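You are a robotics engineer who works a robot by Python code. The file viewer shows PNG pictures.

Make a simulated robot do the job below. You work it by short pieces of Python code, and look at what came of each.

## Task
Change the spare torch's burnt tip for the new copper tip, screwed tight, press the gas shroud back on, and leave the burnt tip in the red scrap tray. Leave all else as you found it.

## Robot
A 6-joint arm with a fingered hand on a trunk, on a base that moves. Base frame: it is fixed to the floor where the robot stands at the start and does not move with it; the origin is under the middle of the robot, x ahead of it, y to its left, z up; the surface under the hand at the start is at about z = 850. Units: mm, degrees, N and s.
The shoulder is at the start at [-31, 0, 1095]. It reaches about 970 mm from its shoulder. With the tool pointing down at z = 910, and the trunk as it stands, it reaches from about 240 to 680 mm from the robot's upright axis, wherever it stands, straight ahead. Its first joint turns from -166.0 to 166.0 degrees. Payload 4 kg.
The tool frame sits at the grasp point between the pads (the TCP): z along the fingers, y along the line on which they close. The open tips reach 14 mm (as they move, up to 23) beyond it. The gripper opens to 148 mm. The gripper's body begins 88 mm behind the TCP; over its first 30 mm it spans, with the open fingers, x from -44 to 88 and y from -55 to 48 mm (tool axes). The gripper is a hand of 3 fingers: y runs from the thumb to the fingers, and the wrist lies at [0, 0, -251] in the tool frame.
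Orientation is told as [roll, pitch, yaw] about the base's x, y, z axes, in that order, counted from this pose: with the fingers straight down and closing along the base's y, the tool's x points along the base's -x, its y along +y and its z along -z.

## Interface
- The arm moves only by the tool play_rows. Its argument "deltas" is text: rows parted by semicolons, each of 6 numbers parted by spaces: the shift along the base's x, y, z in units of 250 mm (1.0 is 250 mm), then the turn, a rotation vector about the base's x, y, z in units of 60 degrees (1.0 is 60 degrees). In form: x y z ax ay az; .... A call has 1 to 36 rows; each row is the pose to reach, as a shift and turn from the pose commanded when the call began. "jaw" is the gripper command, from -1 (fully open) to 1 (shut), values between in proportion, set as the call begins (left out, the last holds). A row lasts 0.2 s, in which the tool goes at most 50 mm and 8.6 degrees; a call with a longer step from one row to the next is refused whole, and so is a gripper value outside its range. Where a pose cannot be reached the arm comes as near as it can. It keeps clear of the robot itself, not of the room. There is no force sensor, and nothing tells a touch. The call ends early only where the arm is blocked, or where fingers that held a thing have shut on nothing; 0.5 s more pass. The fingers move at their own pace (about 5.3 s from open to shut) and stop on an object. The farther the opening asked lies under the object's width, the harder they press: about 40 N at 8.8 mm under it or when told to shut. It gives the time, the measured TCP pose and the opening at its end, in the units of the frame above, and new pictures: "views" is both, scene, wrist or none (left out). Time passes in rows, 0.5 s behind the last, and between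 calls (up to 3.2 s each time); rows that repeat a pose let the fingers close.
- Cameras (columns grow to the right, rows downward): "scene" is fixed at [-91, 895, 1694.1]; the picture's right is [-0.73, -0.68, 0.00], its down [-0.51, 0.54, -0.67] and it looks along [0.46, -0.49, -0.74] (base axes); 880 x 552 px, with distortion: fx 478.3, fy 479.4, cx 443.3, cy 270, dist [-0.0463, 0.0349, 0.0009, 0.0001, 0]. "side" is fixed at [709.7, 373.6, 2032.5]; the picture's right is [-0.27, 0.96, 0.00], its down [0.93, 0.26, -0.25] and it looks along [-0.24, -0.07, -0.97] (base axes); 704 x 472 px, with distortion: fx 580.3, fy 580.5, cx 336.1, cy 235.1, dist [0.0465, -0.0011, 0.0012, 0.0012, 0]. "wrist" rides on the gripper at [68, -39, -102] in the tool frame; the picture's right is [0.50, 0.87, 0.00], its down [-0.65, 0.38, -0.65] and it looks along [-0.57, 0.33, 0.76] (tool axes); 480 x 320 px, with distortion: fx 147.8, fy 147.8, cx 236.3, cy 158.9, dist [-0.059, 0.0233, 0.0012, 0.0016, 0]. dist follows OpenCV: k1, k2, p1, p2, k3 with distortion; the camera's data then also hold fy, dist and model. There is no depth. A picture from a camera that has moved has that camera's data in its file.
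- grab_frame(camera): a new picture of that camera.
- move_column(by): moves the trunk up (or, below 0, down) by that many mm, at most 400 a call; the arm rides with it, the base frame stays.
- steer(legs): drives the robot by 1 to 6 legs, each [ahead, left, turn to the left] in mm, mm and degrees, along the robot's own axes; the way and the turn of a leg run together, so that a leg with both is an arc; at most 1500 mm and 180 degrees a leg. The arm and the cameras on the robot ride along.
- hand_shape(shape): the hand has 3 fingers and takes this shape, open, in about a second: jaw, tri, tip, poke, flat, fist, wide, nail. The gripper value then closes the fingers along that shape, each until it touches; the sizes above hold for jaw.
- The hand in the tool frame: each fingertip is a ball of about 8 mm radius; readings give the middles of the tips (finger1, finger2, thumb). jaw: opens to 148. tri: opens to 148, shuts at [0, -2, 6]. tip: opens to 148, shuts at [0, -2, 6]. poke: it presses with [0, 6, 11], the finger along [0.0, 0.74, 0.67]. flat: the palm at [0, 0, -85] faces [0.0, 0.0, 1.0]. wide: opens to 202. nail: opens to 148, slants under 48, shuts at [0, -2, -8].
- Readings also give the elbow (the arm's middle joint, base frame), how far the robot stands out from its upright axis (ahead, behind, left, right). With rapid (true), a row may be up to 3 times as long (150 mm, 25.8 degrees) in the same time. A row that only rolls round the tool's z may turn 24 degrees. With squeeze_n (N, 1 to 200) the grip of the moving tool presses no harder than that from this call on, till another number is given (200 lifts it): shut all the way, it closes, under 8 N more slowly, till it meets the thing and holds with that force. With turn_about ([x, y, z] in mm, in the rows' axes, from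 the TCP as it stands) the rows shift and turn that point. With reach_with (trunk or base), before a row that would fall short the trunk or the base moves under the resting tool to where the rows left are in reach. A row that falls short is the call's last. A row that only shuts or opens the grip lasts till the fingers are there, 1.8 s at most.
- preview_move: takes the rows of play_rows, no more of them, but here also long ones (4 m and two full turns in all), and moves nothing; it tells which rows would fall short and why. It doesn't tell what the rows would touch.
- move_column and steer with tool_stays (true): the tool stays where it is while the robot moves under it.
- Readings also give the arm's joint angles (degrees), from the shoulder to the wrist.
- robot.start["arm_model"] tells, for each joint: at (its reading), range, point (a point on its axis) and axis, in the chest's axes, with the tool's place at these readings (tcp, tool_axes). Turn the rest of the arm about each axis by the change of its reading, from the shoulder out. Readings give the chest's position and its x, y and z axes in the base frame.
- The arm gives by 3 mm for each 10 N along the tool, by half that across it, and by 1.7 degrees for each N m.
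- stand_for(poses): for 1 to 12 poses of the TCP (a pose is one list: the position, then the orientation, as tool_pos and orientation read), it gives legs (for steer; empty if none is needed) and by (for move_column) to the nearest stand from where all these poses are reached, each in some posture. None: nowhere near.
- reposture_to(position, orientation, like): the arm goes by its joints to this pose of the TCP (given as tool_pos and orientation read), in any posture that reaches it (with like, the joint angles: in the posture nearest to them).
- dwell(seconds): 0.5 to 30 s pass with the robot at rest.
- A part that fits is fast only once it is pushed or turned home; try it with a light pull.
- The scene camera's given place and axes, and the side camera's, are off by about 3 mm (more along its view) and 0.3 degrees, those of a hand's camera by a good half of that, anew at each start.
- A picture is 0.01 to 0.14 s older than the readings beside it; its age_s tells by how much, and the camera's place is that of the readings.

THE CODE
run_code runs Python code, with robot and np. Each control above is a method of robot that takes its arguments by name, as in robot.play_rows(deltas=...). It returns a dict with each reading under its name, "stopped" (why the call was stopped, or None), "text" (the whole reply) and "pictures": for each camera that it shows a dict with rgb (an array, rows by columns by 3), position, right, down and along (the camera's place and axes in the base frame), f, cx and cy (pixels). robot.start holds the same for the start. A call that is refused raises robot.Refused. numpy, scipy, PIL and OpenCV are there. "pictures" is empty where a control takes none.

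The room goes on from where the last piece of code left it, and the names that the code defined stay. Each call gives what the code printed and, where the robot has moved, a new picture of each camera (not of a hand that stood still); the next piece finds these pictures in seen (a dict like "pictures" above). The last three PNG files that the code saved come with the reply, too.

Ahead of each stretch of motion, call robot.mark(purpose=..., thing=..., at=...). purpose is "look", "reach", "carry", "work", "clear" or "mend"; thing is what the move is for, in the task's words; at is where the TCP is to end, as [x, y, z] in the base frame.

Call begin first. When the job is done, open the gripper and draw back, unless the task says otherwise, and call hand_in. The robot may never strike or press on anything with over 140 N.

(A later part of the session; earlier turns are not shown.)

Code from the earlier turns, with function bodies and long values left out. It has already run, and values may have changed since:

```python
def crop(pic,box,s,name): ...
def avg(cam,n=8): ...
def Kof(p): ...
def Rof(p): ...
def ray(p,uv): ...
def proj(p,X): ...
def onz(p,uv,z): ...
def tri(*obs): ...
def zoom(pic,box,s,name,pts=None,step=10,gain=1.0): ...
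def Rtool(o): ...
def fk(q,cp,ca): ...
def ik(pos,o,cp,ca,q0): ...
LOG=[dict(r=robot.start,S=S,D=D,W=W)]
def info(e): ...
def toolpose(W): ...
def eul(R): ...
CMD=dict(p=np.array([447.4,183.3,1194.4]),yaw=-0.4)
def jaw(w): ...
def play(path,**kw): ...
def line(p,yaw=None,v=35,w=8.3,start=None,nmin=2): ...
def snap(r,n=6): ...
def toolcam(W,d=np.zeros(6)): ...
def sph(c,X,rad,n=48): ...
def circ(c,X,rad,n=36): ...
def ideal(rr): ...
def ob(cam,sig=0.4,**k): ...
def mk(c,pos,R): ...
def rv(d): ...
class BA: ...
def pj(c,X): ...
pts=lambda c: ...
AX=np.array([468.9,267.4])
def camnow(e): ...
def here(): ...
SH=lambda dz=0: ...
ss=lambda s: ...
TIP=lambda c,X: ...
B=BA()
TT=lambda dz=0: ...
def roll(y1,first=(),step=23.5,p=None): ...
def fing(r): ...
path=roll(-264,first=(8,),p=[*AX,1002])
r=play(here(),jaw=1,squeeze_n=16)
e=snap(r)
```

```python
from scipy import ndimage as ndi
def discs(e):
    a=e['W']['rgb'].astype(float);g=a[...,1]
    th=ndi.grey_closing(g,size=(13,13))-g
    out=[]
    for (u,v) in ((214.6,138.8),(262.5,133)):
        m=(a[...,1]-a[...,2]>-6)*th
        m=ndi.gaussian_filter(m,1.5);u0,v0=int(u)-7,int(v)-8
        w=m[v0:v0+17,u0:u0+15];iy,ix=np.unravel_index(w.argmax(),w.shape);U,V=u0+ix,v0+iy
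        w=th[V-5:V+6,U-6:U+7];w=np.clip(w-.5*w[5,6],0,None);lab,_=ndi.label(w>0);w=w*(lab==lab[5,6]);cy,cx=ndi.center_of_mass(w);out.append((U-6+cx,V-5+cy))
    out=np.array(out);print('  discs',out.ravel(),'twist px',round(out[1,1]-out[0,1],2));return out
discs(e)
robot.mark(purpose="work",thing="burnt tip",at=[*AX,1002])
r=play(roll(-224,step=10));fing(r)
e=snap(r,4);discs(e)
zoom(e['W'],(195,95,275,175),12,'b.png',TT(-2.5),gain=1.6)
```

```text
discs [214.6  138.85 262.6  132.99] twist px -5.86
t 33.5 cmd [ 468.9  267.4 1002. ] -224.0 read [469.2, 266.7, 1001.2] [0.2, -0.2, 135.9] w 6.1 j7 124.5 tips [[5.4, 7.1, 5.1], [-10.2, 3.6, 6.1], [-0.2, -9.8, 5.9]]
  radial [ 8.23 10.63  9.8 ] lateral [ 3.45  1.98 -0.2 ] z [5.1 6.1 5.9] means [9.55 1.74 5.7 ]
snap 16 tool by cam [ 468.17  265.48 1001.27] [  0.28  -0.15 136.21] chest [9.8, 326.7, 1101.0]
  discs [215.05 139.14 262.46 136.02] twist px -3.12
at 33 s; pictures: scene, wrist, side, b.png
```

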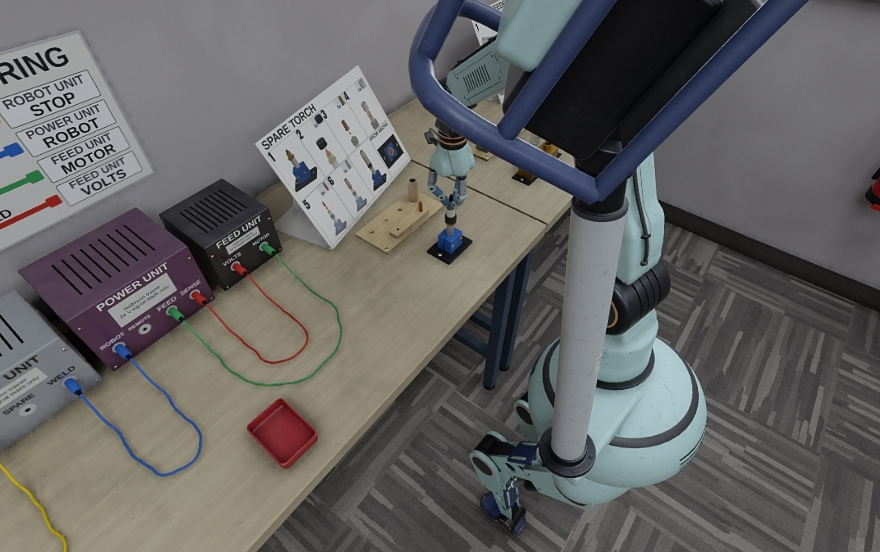

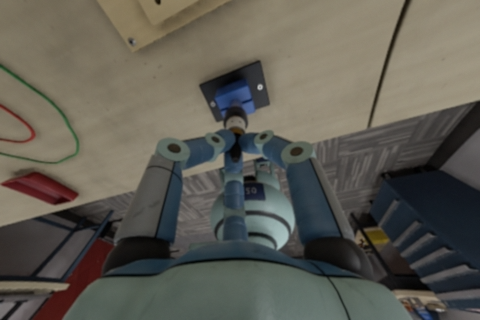

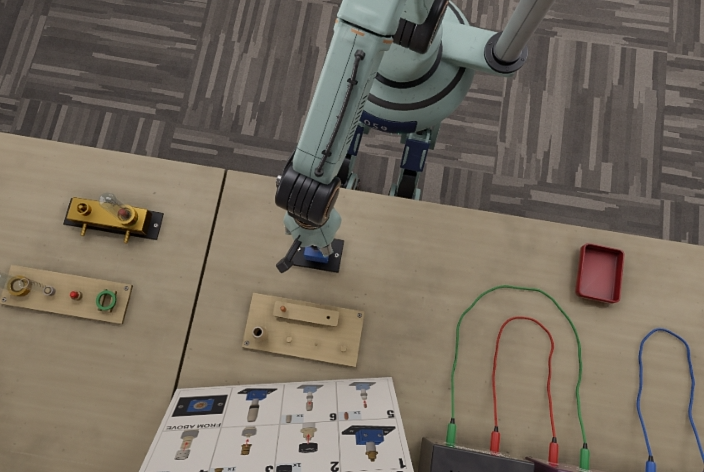

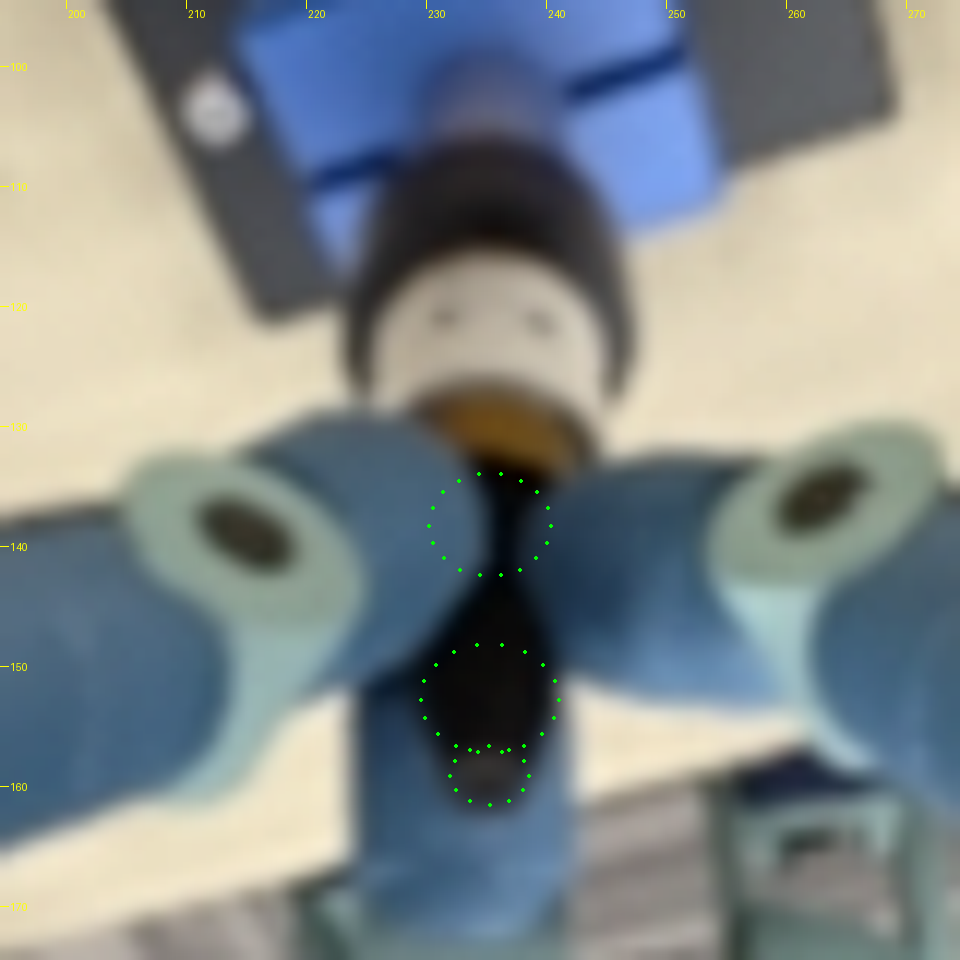

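```python
r=play(roll(-204,step=10));fing(r)
e=snap(r,4);discs(e)
zoom(e['W'],(195,95,275,175),12,'b.png',TT(-2.5),gain=1.6)
```

```text
t 34.4 cmd [ 468.9  267.4 1002. ] -204.0 read [467.3, 268.3, 1002.5] [0.1, -0.3, 155.9] w 6.6 j7 104.7 tips [[10.0, 3.0, 5.2], [-0.2, 9.7, 2.1], [-0.2, -9.8, 5.9]]
  radial [10.16  5.02  9.8 ] lateral [-2.4 -8.3 -0.2] z [5.2 2.1 5.9] means [ 8.33 -3.63  4.4 ]
snap 17 tool by cam [ 467.79  266.59 1002.94] [  0.12  -0.38 156.13] chest [9.6, 327.2, 1101.4]
  discs [215.28 139.25 261.9  130.67] twist px -8.58
at 34 s; pictures: scene, wrist, side, b.png
```

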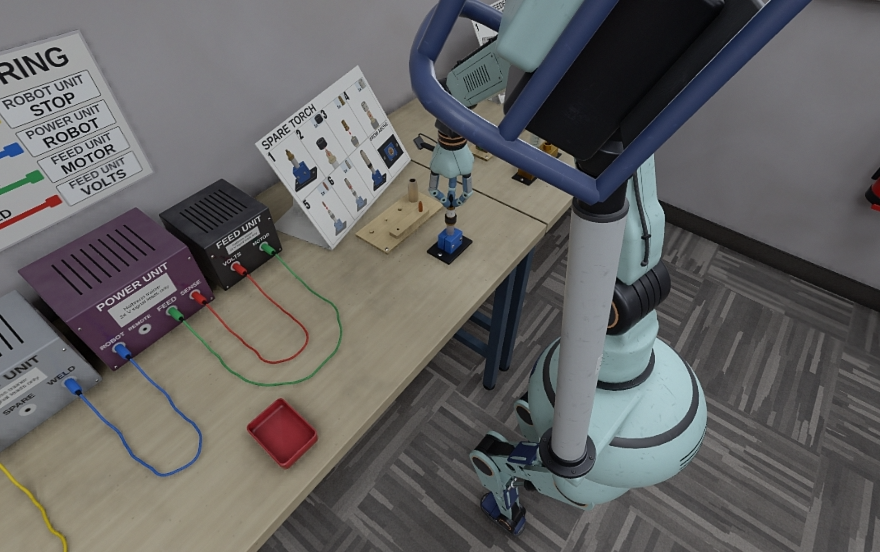

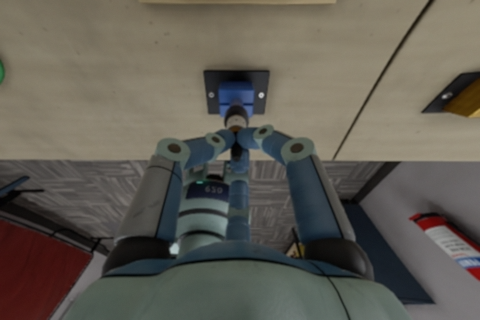

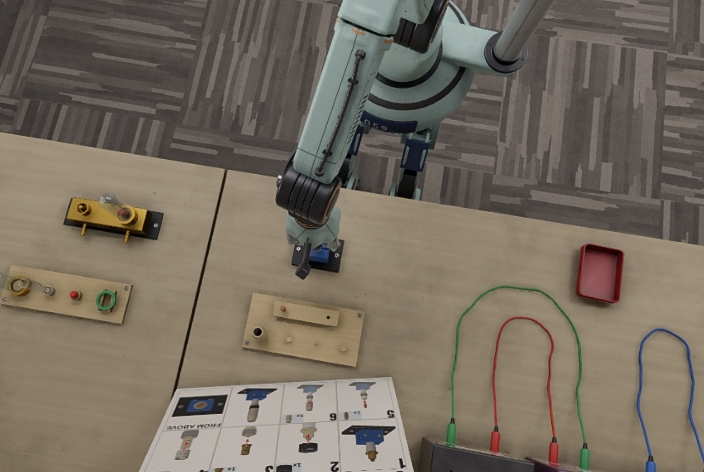

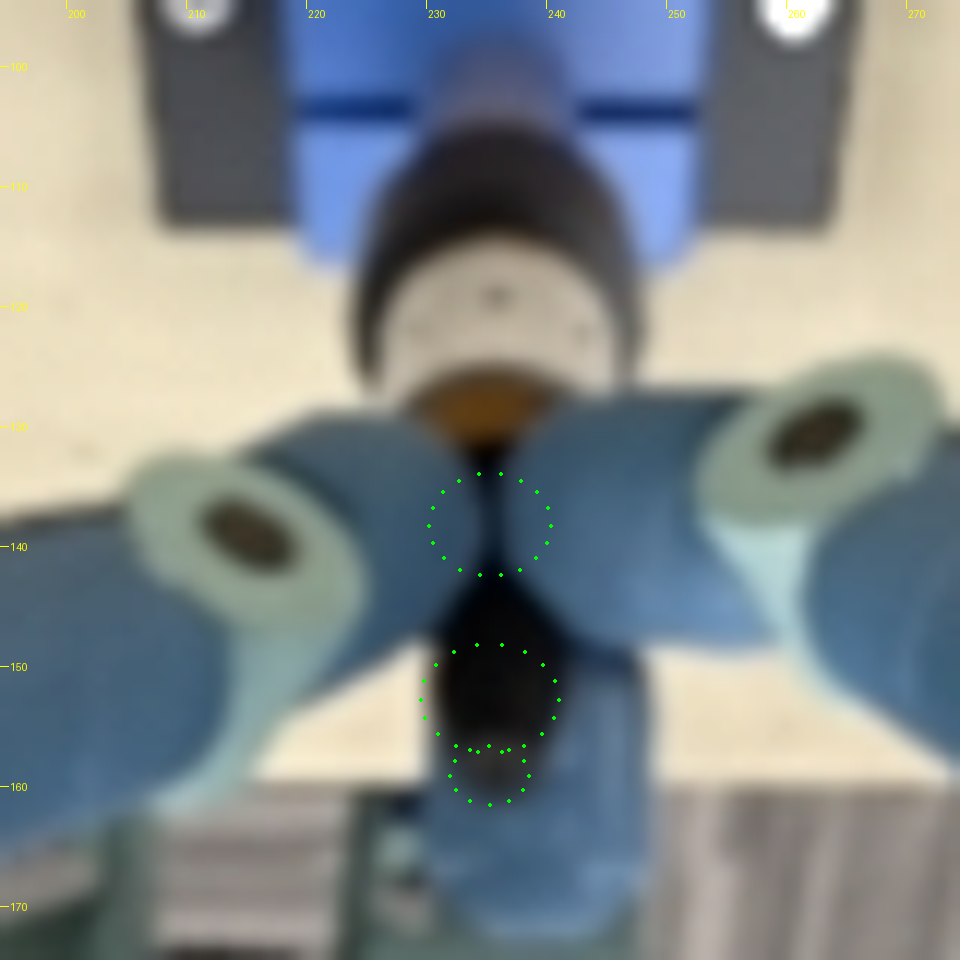

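```python
r=play(roll(-114,step=15),squeeze_n=6);fing(r)
e=snap(r,4);discs(e)
zoom(e['W'],(195,95,275,175),12,'b.png',TT(-2.5),gain=1.6)
```

```text
t 36.1 cmd [ 468.9  267.4 1002. ] -114.0 read [468.4, 269.3, 1003.1] [0.1, 0.1, -114.1] w 4.9 j7 14.6 tips [[9.3, -3.3, 2.9], [3.4, 9.6, 1.3], [-0.3, -10.8, 5.7]]
  radial [ 6.4   1.86 10.8 ] lateral [ -7.51 -10.01  -0.3 ] z [2.9 1.3 5.7] means [ 6.35 -5.94  3.3 ]
snap 18 tool by cam [ 469.13  268.27 1004.35] [   0.23    0.09 -113.86] chest [7.7, 327.4, 1099.5]
  discs [214.34 138.24 255.51 129.54] twist px -8.7
at 36 s; pictures: scene, wrist, side, b.png
```

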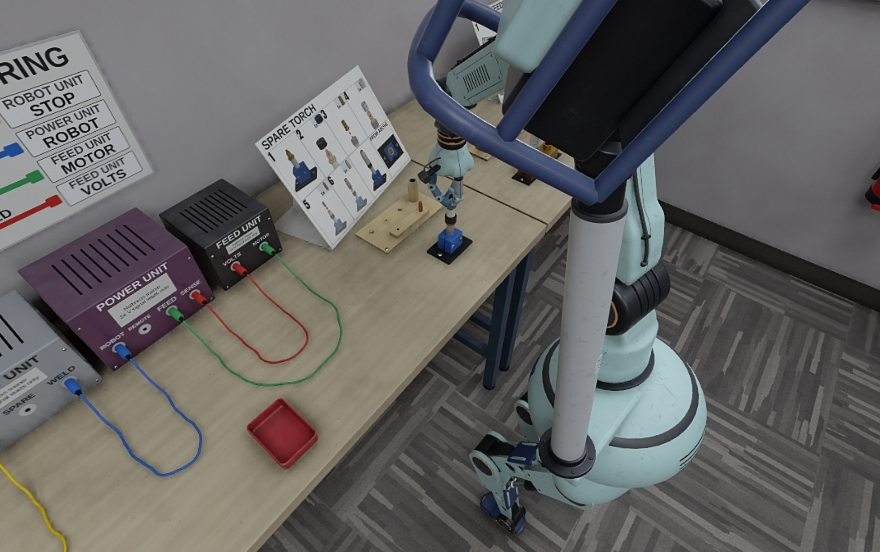

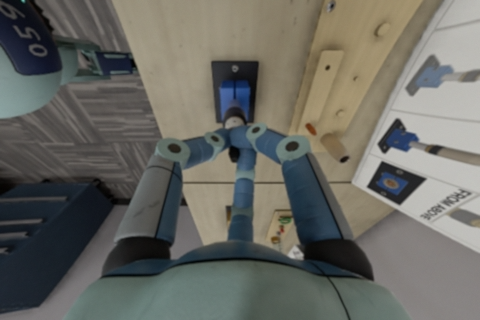

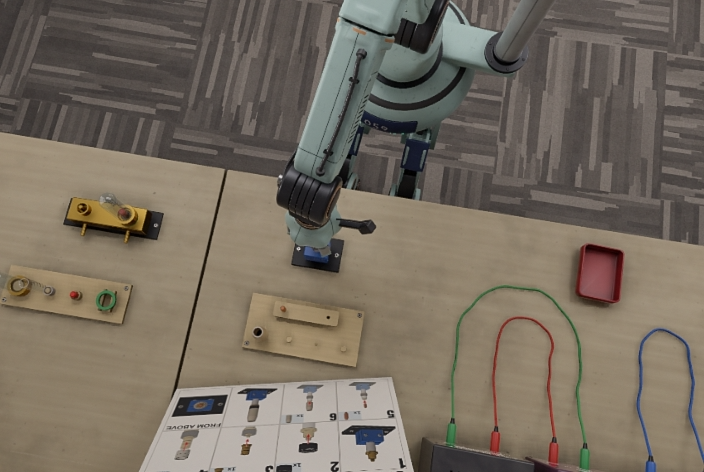

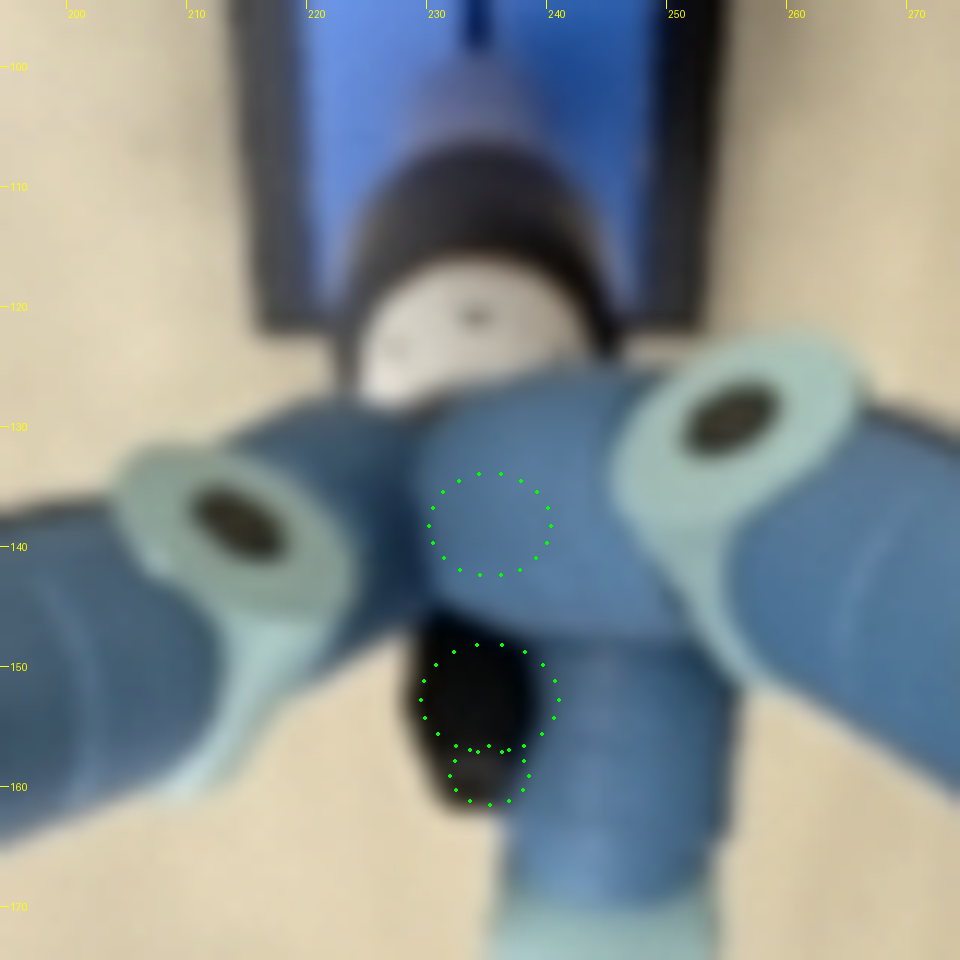

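```python
robot.mark(purpose="mend",thing="burnt tip",at=[*AX,1002])
r=play(here(),jaw=jaw(22));fing(r)
e=snap(r,8)
zoom(e['W'],(195,95,275,175),12,'a.png',TT(-2.5),gain=1.6)
r=play(here(),jaw=1,squeeze_n=5);fing(r)
e=snap(r,4);discs(e)
zoom(e['W'],(195,95,275,175),12,'b.png',TT(-2.5),gain=1.6)
```

```text
t 37.4 cmd [ 468.9  267.4 1002. ] -114.0 read [467.5, 266.3, 1002.1] [0.0, 0.0, -114.2] w 23.1 j7 14.7 tips [[16.6, 9.6, 5.6], [-17.6, 10.2, 5.8], [0.3, -18.6, 6.6]]
  radial [19.18 20.34 18.6 ] lateral [ 0.01 -0.03  0.3 ] z [5.6 5.8 6.6] means [19.37  0.09  6.  ]
snap 19 tool by cam [ 469.47  266.51 1002.75] [   0.03   -0.02 -113.97] chest [10.5, 327.8, 1099.8]
t 38.5 cmd [ 468.9  267.4 1002. ] -114.0 read [467.6, 266.7, 1001.9] [0.0, 0.0, -114.2] w 6.0 j7 14.7 tips [[10.1, 6.2, 5.8], [-9.1, 5.0, 6.8], [1.2, -10.7, 5.9]]
  radial [11.85 10.38 10.7 ] lateral [0.32 0.22 1.2 ] z [5.8 6.8 5.9] means [10.98  0.58  6.17]
snap 20 tool by cam [ 469.55  266.83 1002.64] [   0.02   -0.02 -113.98] chest [10.6, 327.9, 1099.8]
  discs [213.71 138.08 263.79 131.8 ] twist px -6.28
at 39 s; pictures: scene, wrist, side, a.png, b.png
```

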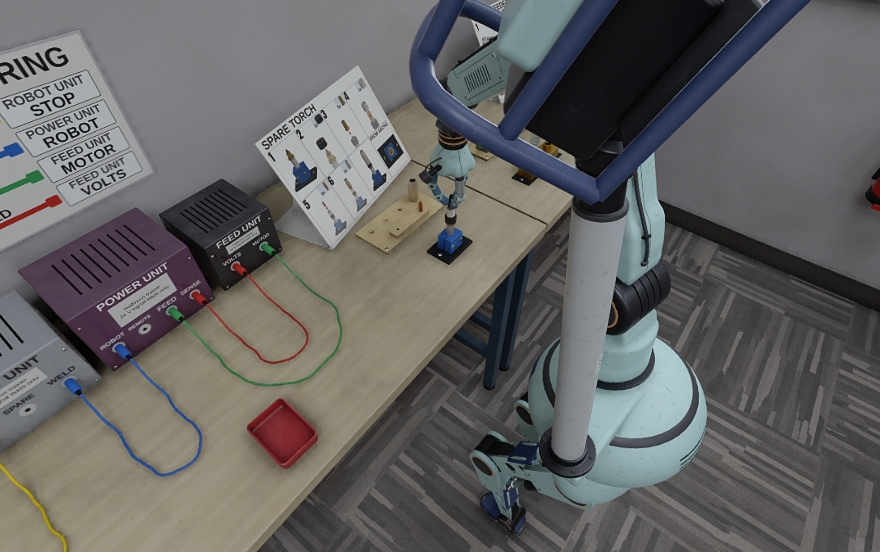

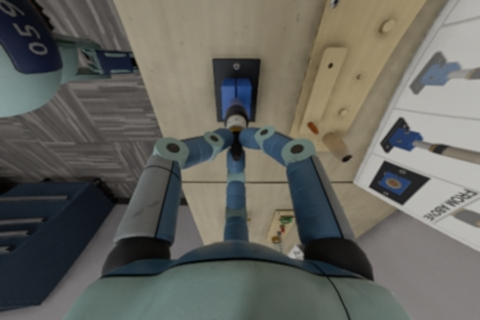

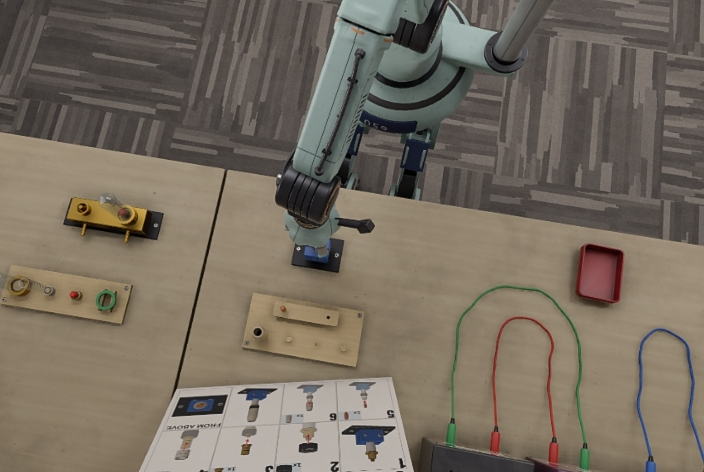

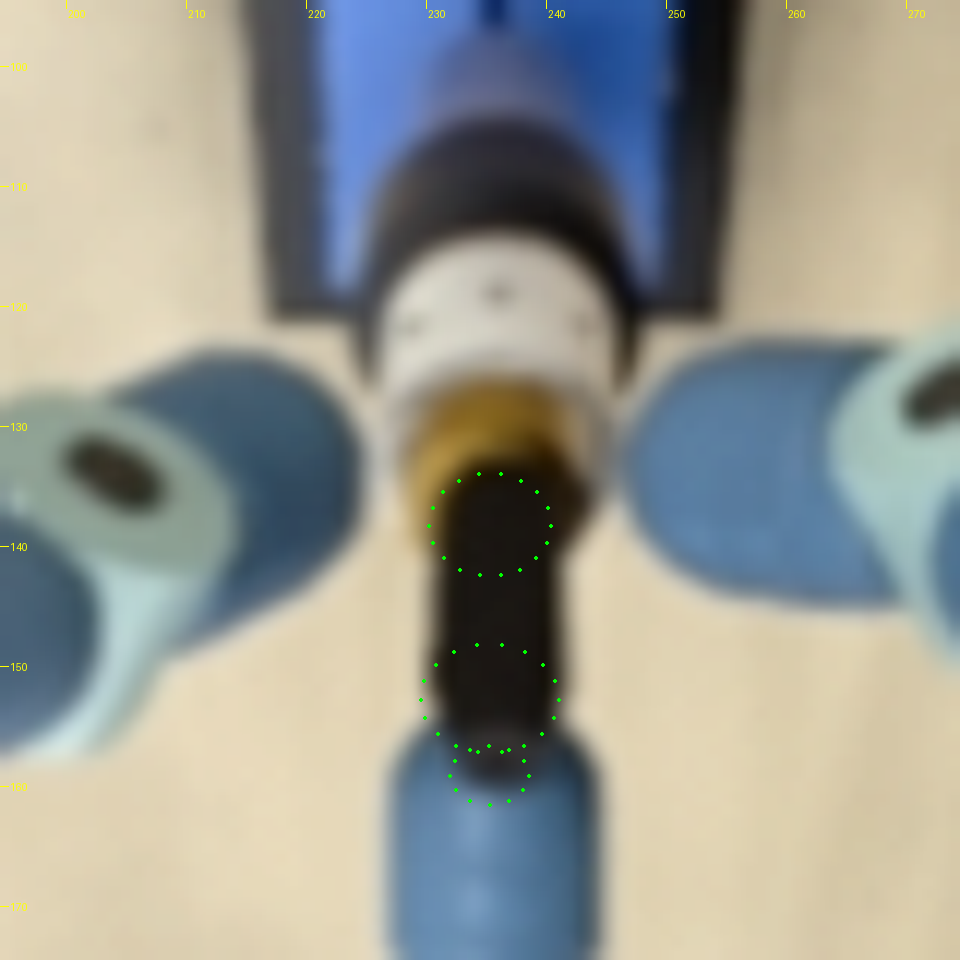

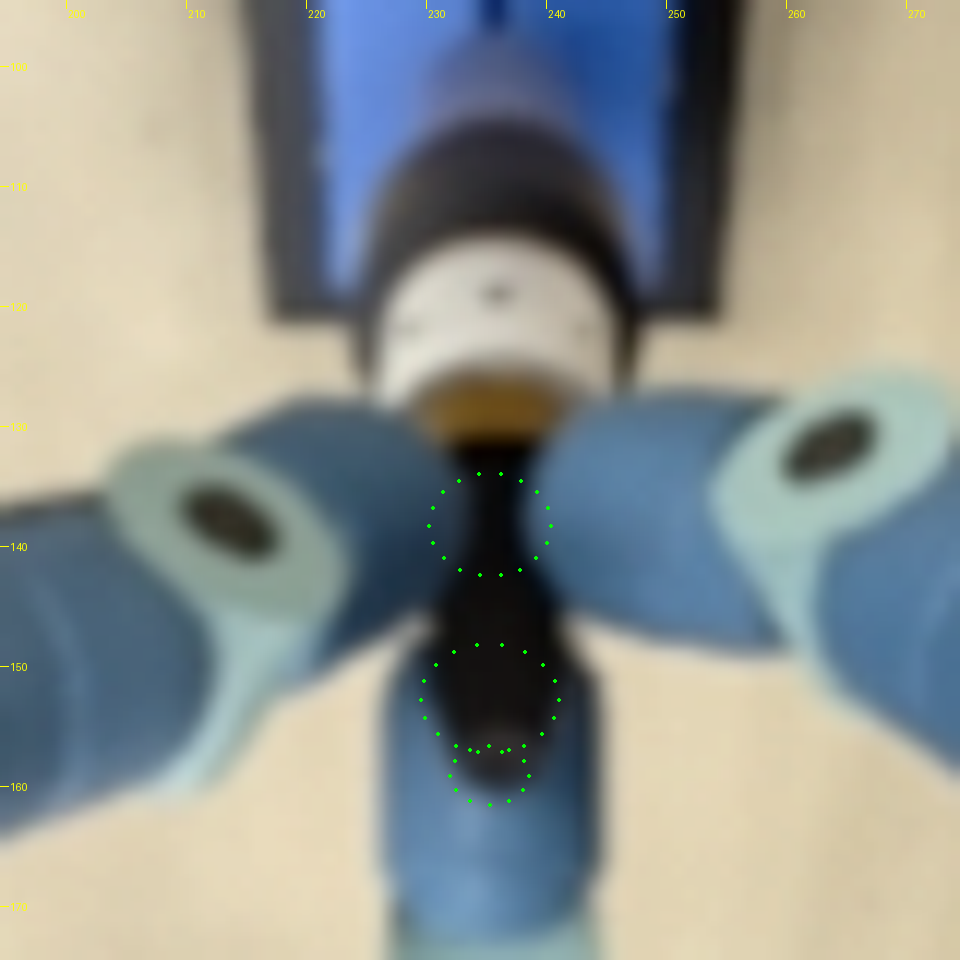

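```python
def edge(pr,lo,hi):
    x=np.arange(len(pr));xs=np.arange(lo,hi,.02)
    from scipy.interpolate import CubicSpline
    d=CubicSpline(x,ndi.gaussian_filter1d(pr,.6))(xs,1);return xs[d.argmax()]
def tiph(e,zt=None,lo=156,hi=172,ch=2,sg=1):
    a=(e['W']['rgb'].astype(float)/255);c=B.C['T']
    zt=e['cmd'][2] if zt is None else zt
    v0=proj(c,[[9.5*.868,-9.5*.497,zt-959]])[0,1]
    v1=edge(a[:,234:238,1].mean(1),v0-5,v0+4)
    v2=edge(sg*a[:,235:237,ch].mean(1),lo,hi)
    P=onz(c,(235.5,v1),zt-959);dirh=np.array([-.868,.497,0]);d=(P-c['position'])@dirh+9.5
    o,rd=ray(c,(235.5,v2));Q=o+rd*(d+2.6)/(rd@dirh)
    print('  v',round(v1,2),round(v2,2),'axis off',round(d+c['position']@dirh,2),'tip top z',round(zt-Q[2],2))
for i in (13,14,15,16,19,20): print(i,end='');tiph(LOG[i],lo=157)
print('10',end='');tiph(LOG[10],1007.5,lo=154);print('11',end='');tiph(LOG[11],1007,lo=154)
robot.mark(purpose="work",thing="burnt tip",at=[*AX,1002])
r=play(roll(-24,step=18));fing(r)
e=snap(r,4);discs(e);tiph(e)
zoom(e['W'],(195,95,275,175),12,'b.png',TT(-2.5),gain=1.6)
```

```text
13  v 114.22 158.46 axis off -0.21 tip top z 1017.71
14  v 115.42 161.92 axis off -1.12 tip top z 1017.95
15  v 115.48 162.32 axis off -1.06 tip top z 1018.35
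16  v 115.74 162.28 axis off -0.77 tip top z 1017.98
19  v 114.34 160.4 axis off -2.32 tip top z 1017.49
20  v 114.48 160.52 axis off -2.16 tip top z 1017.46
10  v 113.63 157.46 axis off -0.67 tip top z 1017.48
11  v 114.04 158.26 axis off -0.41 tip top z 1017.7
t 40.0 cmd [ 468.9  267.4 1002. ] -24.0 read [468.0, 267.4, 1002.0] [0.3, -0.1, -23.9] w 4.8 j7 -75.9 tips [[9.4, 6.0, 6.4], [-9.9, 5.0, 5.8], [1.2, -10.7, 5.9]]
  radial [11.14 11.07 10.7 ] lateral [0.5  0.62 1.2 ] z [6.4 5.8 5.9] means [10.97  0.77  6.03]
snap 21 tool by cam [ 468.12  267.08 1002.84] [  0.32   0.06 -23.76] chest [10.8, 327.8, 1099.8]
  discs [215.08 138.71 262.74 133.3 ] twist px -5.41
  v 115.46 161.58 axis off -1.08 tip top z 1017.5
at 40 s; pictures: scene, wrist, side, b.png
```

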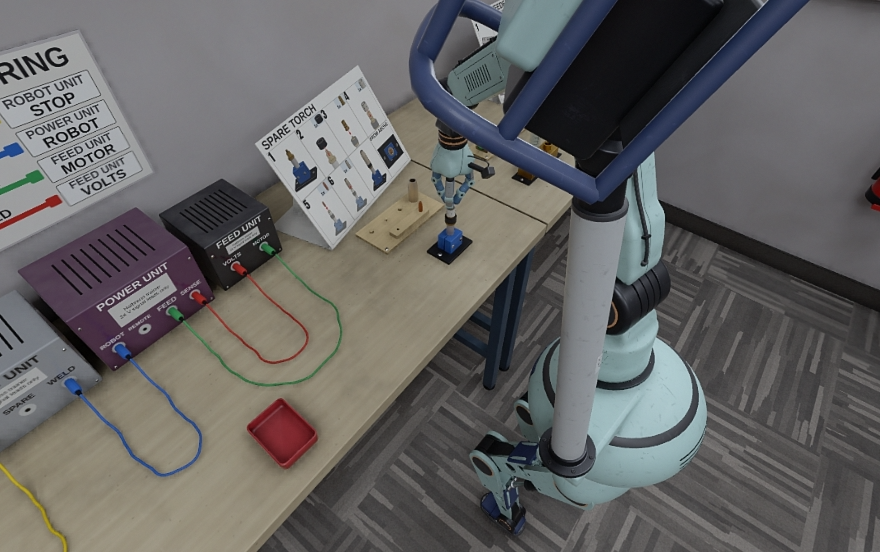

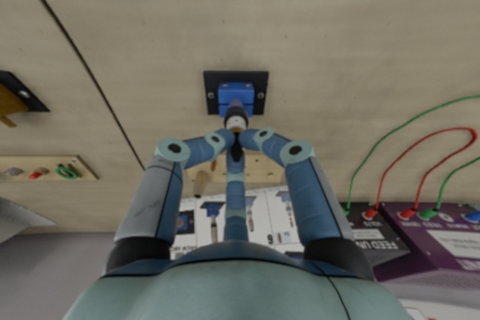

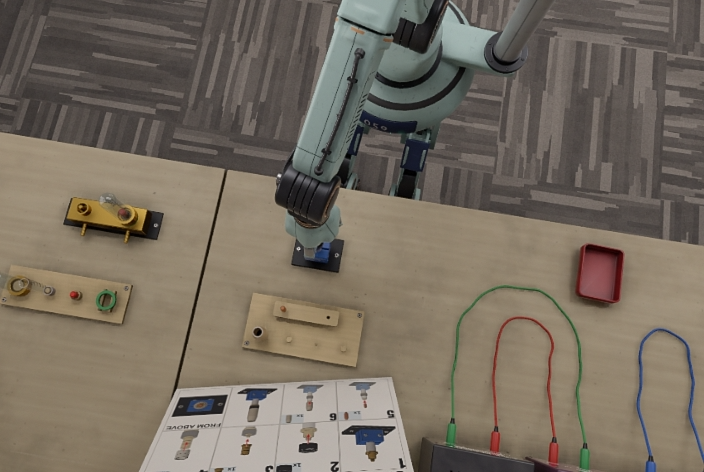

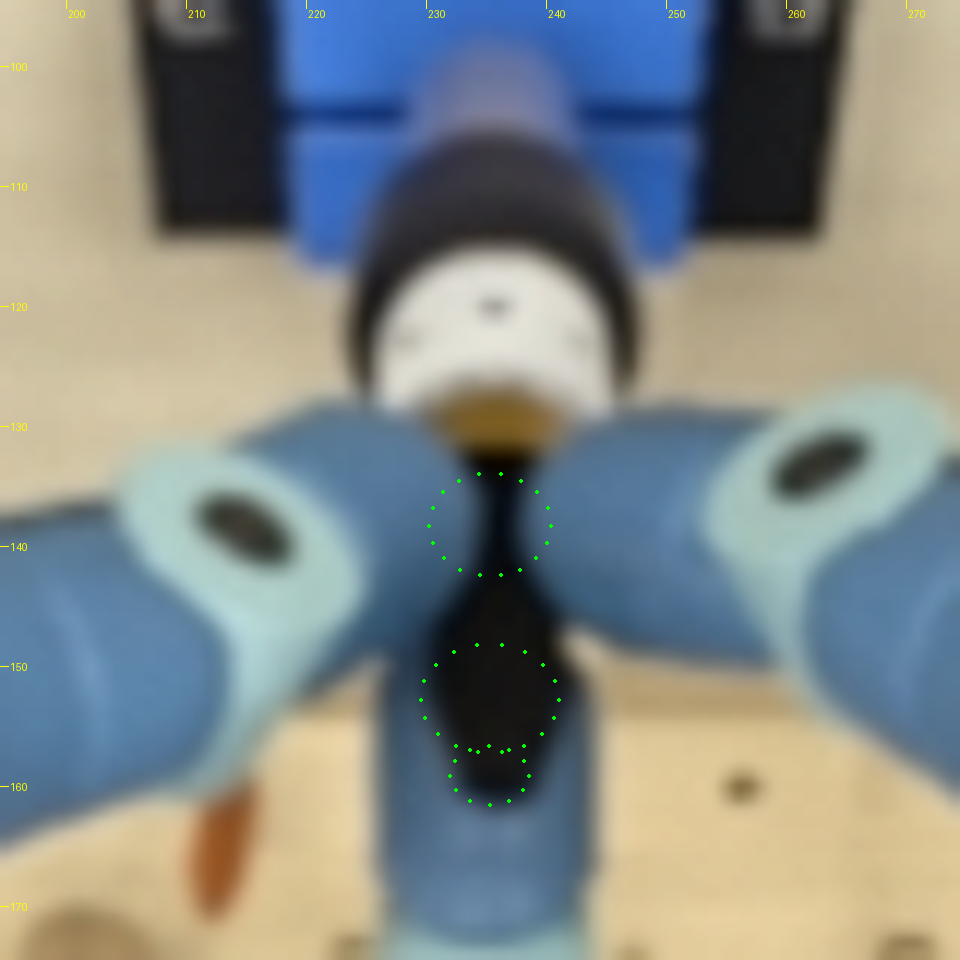

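```python
path=roll(50,step=19)+[[*AX,1004,58],[*AX,1006,66]]
r=play(path);fing(r)
e=snap(r,6);discs(e);tiph(e,lo=154)
zoom(e['W'],(195,95,275,175),12,'b.png',TT(-2.5),gain=1.6)
zoom(e['S'],(415,160,490,235),12,'c.png',gain=1.3)
```

```text
t 41.9 cmd [ 468.9  267.4 1006. ] 66.0 read [468.2, 268.0, 1004.2] [0.2, 0.0, 66.2] w 4.5 j7 -165.9 tips [[10.0, 3.9, 6.3], [-9.9, 5.0, 5.8], [1.2, -10.7, 5.9]]
  radial [10.61 11.07 10.7 ] lateral [-1.62  0.62  1.2 ] z [6.3 5.8 5.9] means [10.79  0.07  6.  ]
snap 22 tool by cam [ 468.1   266.42 1005.83] [ 0.26 -0.04 66.44] chest [10.8, 327.9, 1099.8]
  discs [214.76 138.47 261.47 131.76] twist px -6.71
  v 114.94 160.76 axis off 0.15 tip top z 1019.14
at 42 s; pictures: scene, wrist, side, b.png, c.png
```

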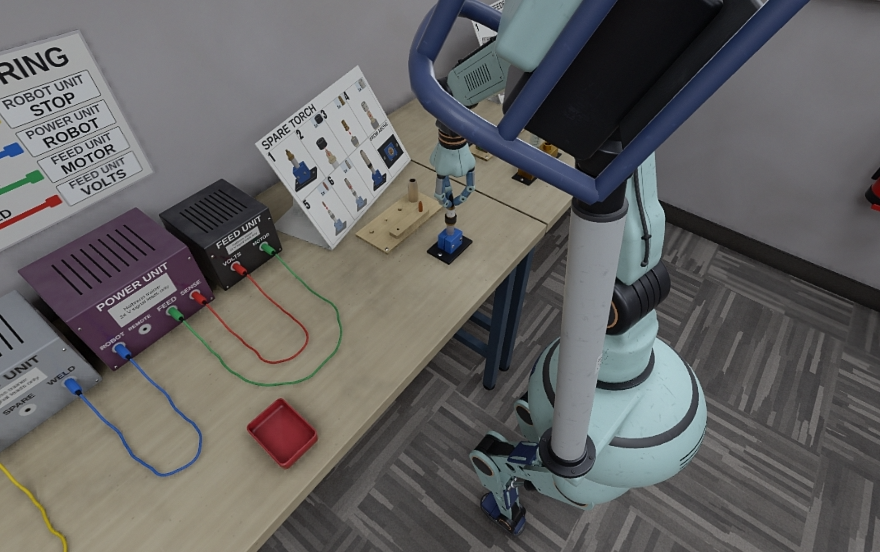

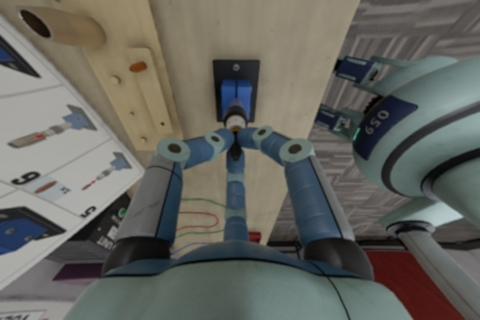

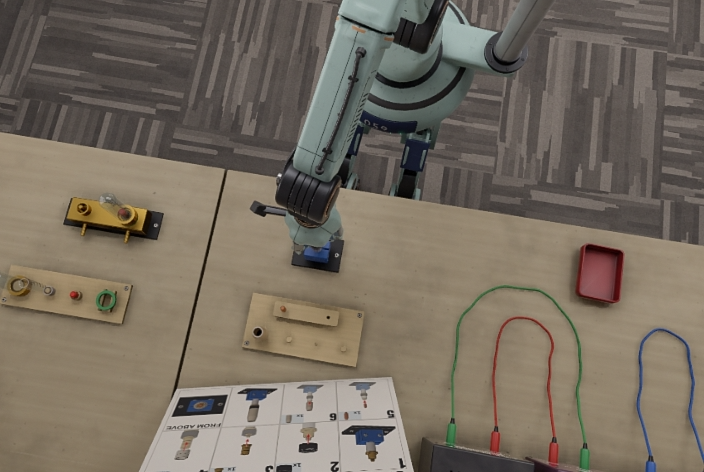

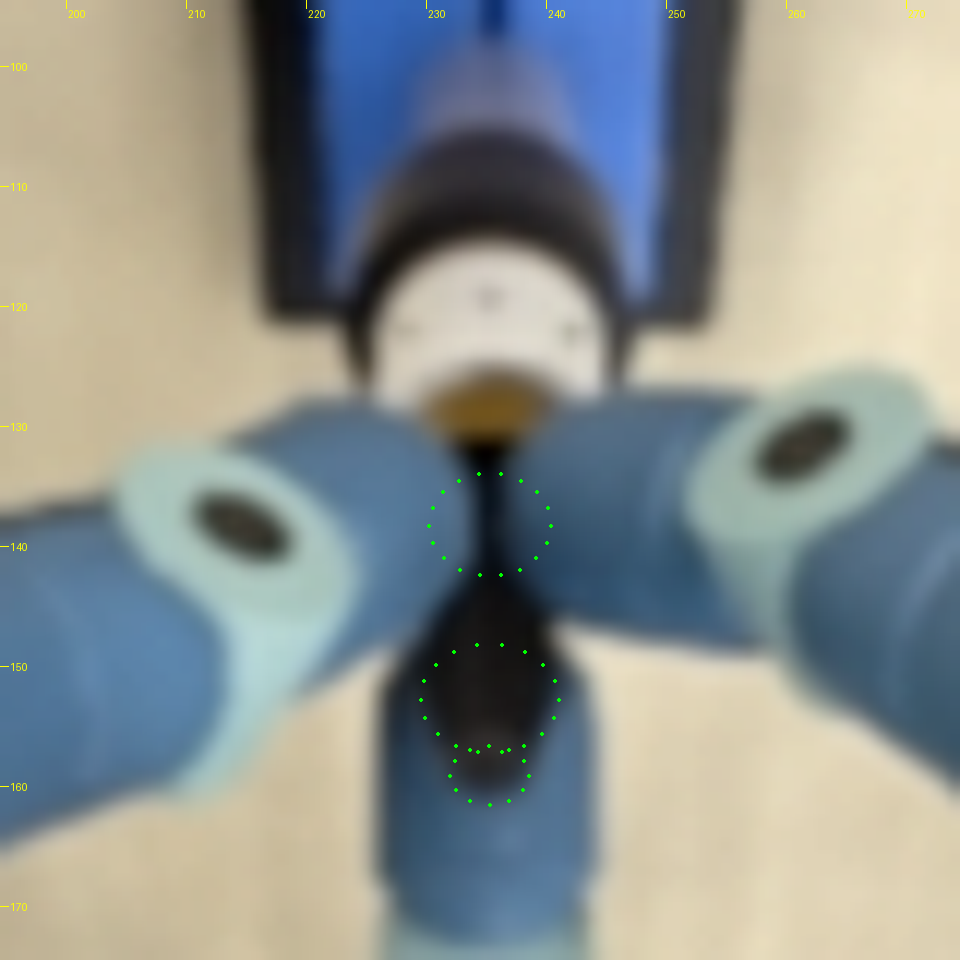

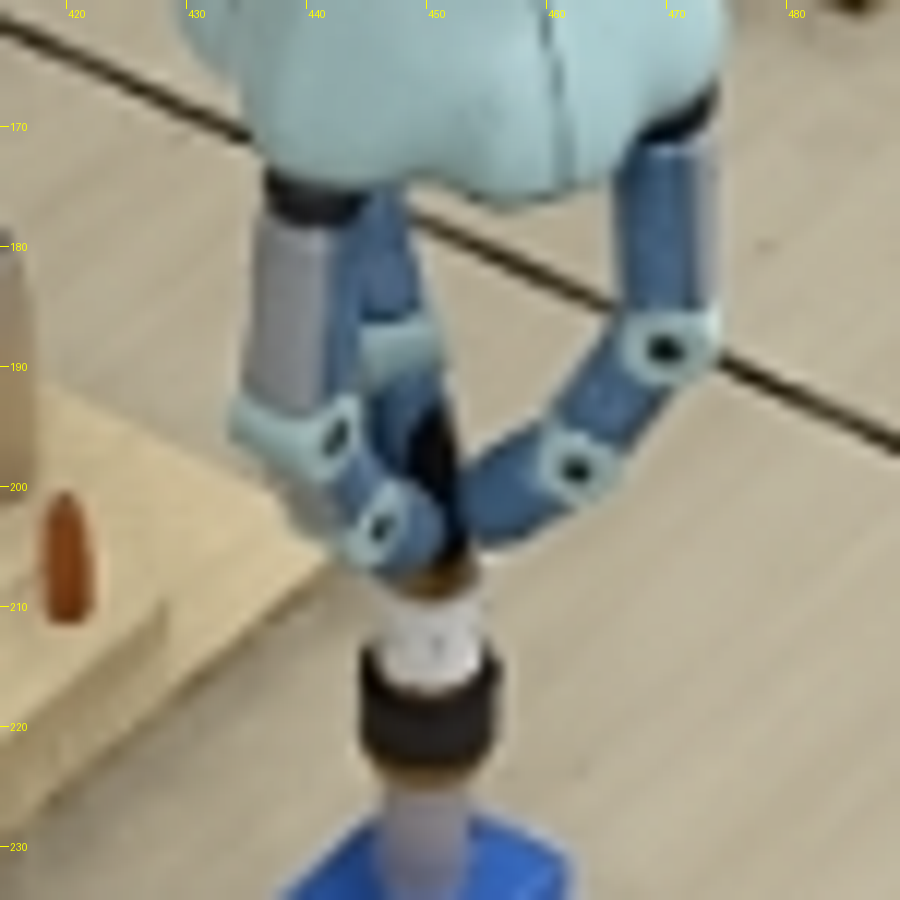

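```python
robot.mark(purpose="work",thing="burnt tip",at=[*AX,1003])
path=[[*AX,1004.5,66],[*AX,1003,62]]
CMDy=CMD['yaw'];path+= [[*AX,1003,y] for y in np.linspace(62,-264,15)[1:]]
r=play(path,jaw=jaw(22));fing(r)
e=snap(r,6);tiph(e,lo=157)
r=play(here(),jaw=1,squeeze_n=5);fing(r)
r=play(roll(-104,first=(8,),step=22,p=[*AX,1003.6]));fing(r)
e=snap(r,6);discs(e);tiph(e,lo=157)
zoom(e['W'],(195,95,275,175),12,'b.png',TT(-2.5),gain=1.6)
```

```text
t 45.5 cmd [ 468.9  267.4 1003. ] -264.0 read [468.3, 267.8, 1004.5] [-0.2, 0.0, 95.8] w 24.1 j7 164.6 tips [[16.6, 9.5, 6.6], [-16.4, 8.3, 5.8], [0.1, -18.8, 4.4]]
  radial [19.13 18.35 18.8 ] lateral [-0.07  1.01  0.1 ] z [6.6 5.8 4.4] means [18.76  0.35  5.6 ]
snap 23 tool by cam [ 467.76  266.78 1004.3 ] [-0.04 -0.19 95.88] chest [10.5, 327.8, 1099.8]
  v 115.31 162.06 axis off -0.79 tip top z 1018.75
t 47.0 cmd [ 468.9  267.4 1003. ] -264.0 read [468.6, 267.4, 1004.5] [-0.1, -0.1, 96.0] w 7.3 j7 164.3 tips [[9.3, 4.8, 6.5], [-10.8, 5.9, 6.2], [0.6, -11.7, 5.8]]
  radial [10.45 12.3  11.7 ] lateral [-0.49  0.29  0.6 ] z [6.5 6.2 5.8] means [11.49  0.13  6.17]
t 49.3 cmd [ 468.9  267.4 1003.6] -104.0 read [467.6, 268.0, 1003.0] [0.1, -0.3, -103.6] w 7.3 j7 4.7 tips [[9.3, 4.8, 6.5], [-10.9, 5.4, 6.2], [0.6, -11.7, 5.8]]
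  radial [10.45 12.14 11.7 ] lateral [-0.49  0.77  0.6 ] z [6.5 6.2 5.8] means [11.43  0.29  6.17]
snap 24 tool by cam [ 469.13  267.33 1004.3 ] [   0.13   -0.26 -103.47] chest [10.7, 328.1, 1099.8]
  discs [213.75 138.26 262.36 132.31] twist px -5.95
  v 115.02 161.64 axis off -0.84 tip top z 1018.9
at 49 s; pictures: scene, wrist, side, b.png
```

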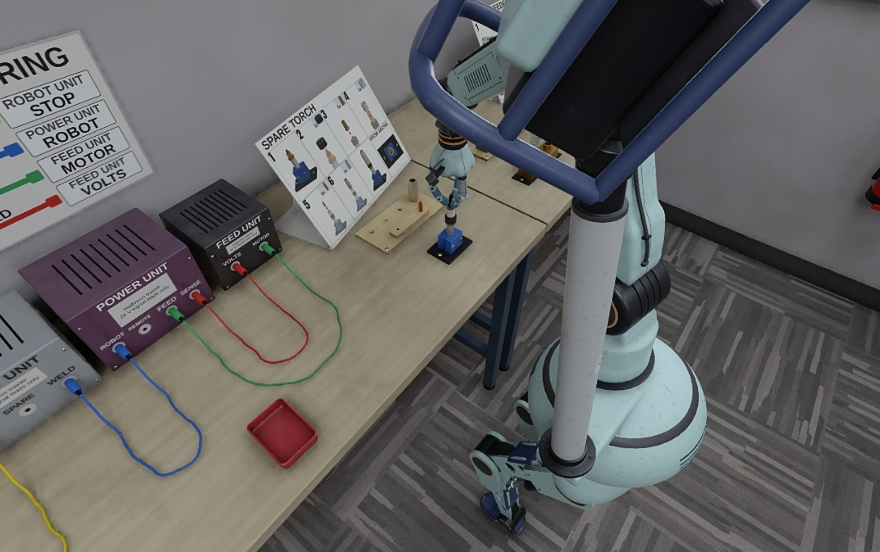

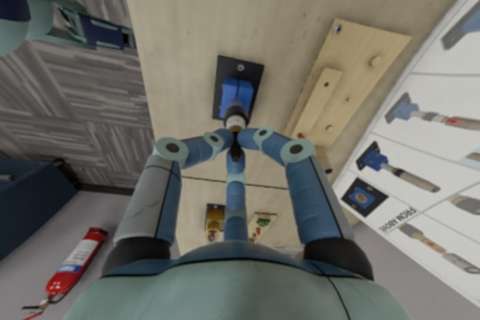

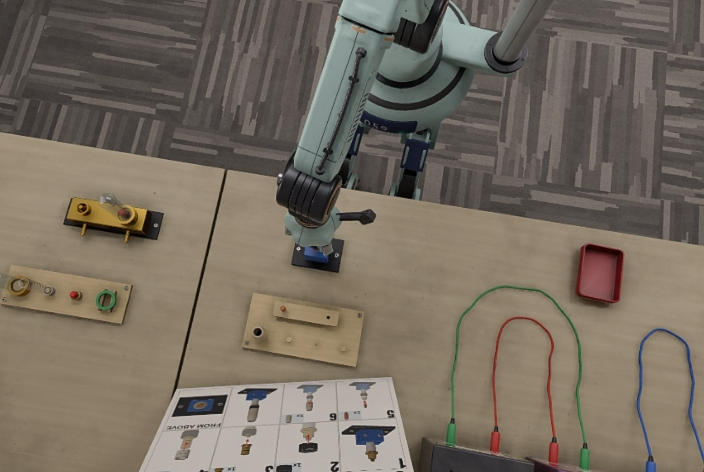

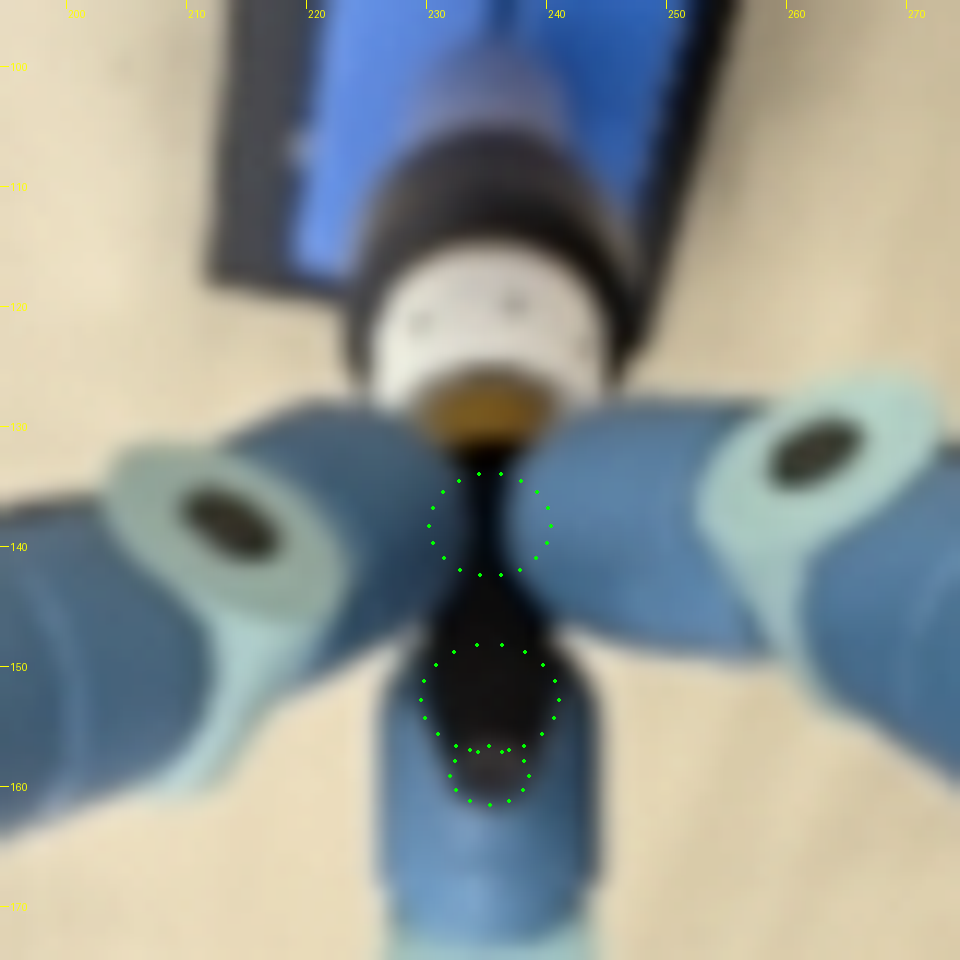

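```python
path=roll(50,step=23)+[[*AX,1005.6,58],[*AX,1007.6,66]]
r=play(path);fing(r)
e=snap(r,6);discs(e);tiph(e,lo=154)
zoom(e['W'],(195,95,275,175),12,'b.png',TT(-2.5),gain=1.6)
zoom(e['S'],(415,160,490,235),12,'c.png',gain=1.3)
```

```text
t 51.4 cmd [ 468.9  267.4 1007.6] 66.0 read [467.4, 266.7, 1005.8] [-0.2, 0.1, 66.1] w 7.4 j7 -165.4 tips [[10.2, 5.3, 5.4], [-11.1, 5.6, 5.3], [0.6, -11.7, 5.8]]
  radial [11.48 12.41 11.7 ] lateral [-0.51  0.7   0.6 ] z [5.4 5.3 5.8] means [11.87  0.26  5.5 ]
snap 25 tool by cam [ 468.71  266.57 1008.4 ] [-0.04  0.06 66.24] chest [10.6, 327.7, 1099.8]
  discs [214.1  138.55 262.35 131.9 ] twist px -6.65
  v 114.81 160.44 axis off 0.73 tip top z 1019.7
at 51 s; pictures: scene, wrist, side, b.png, c.png
```

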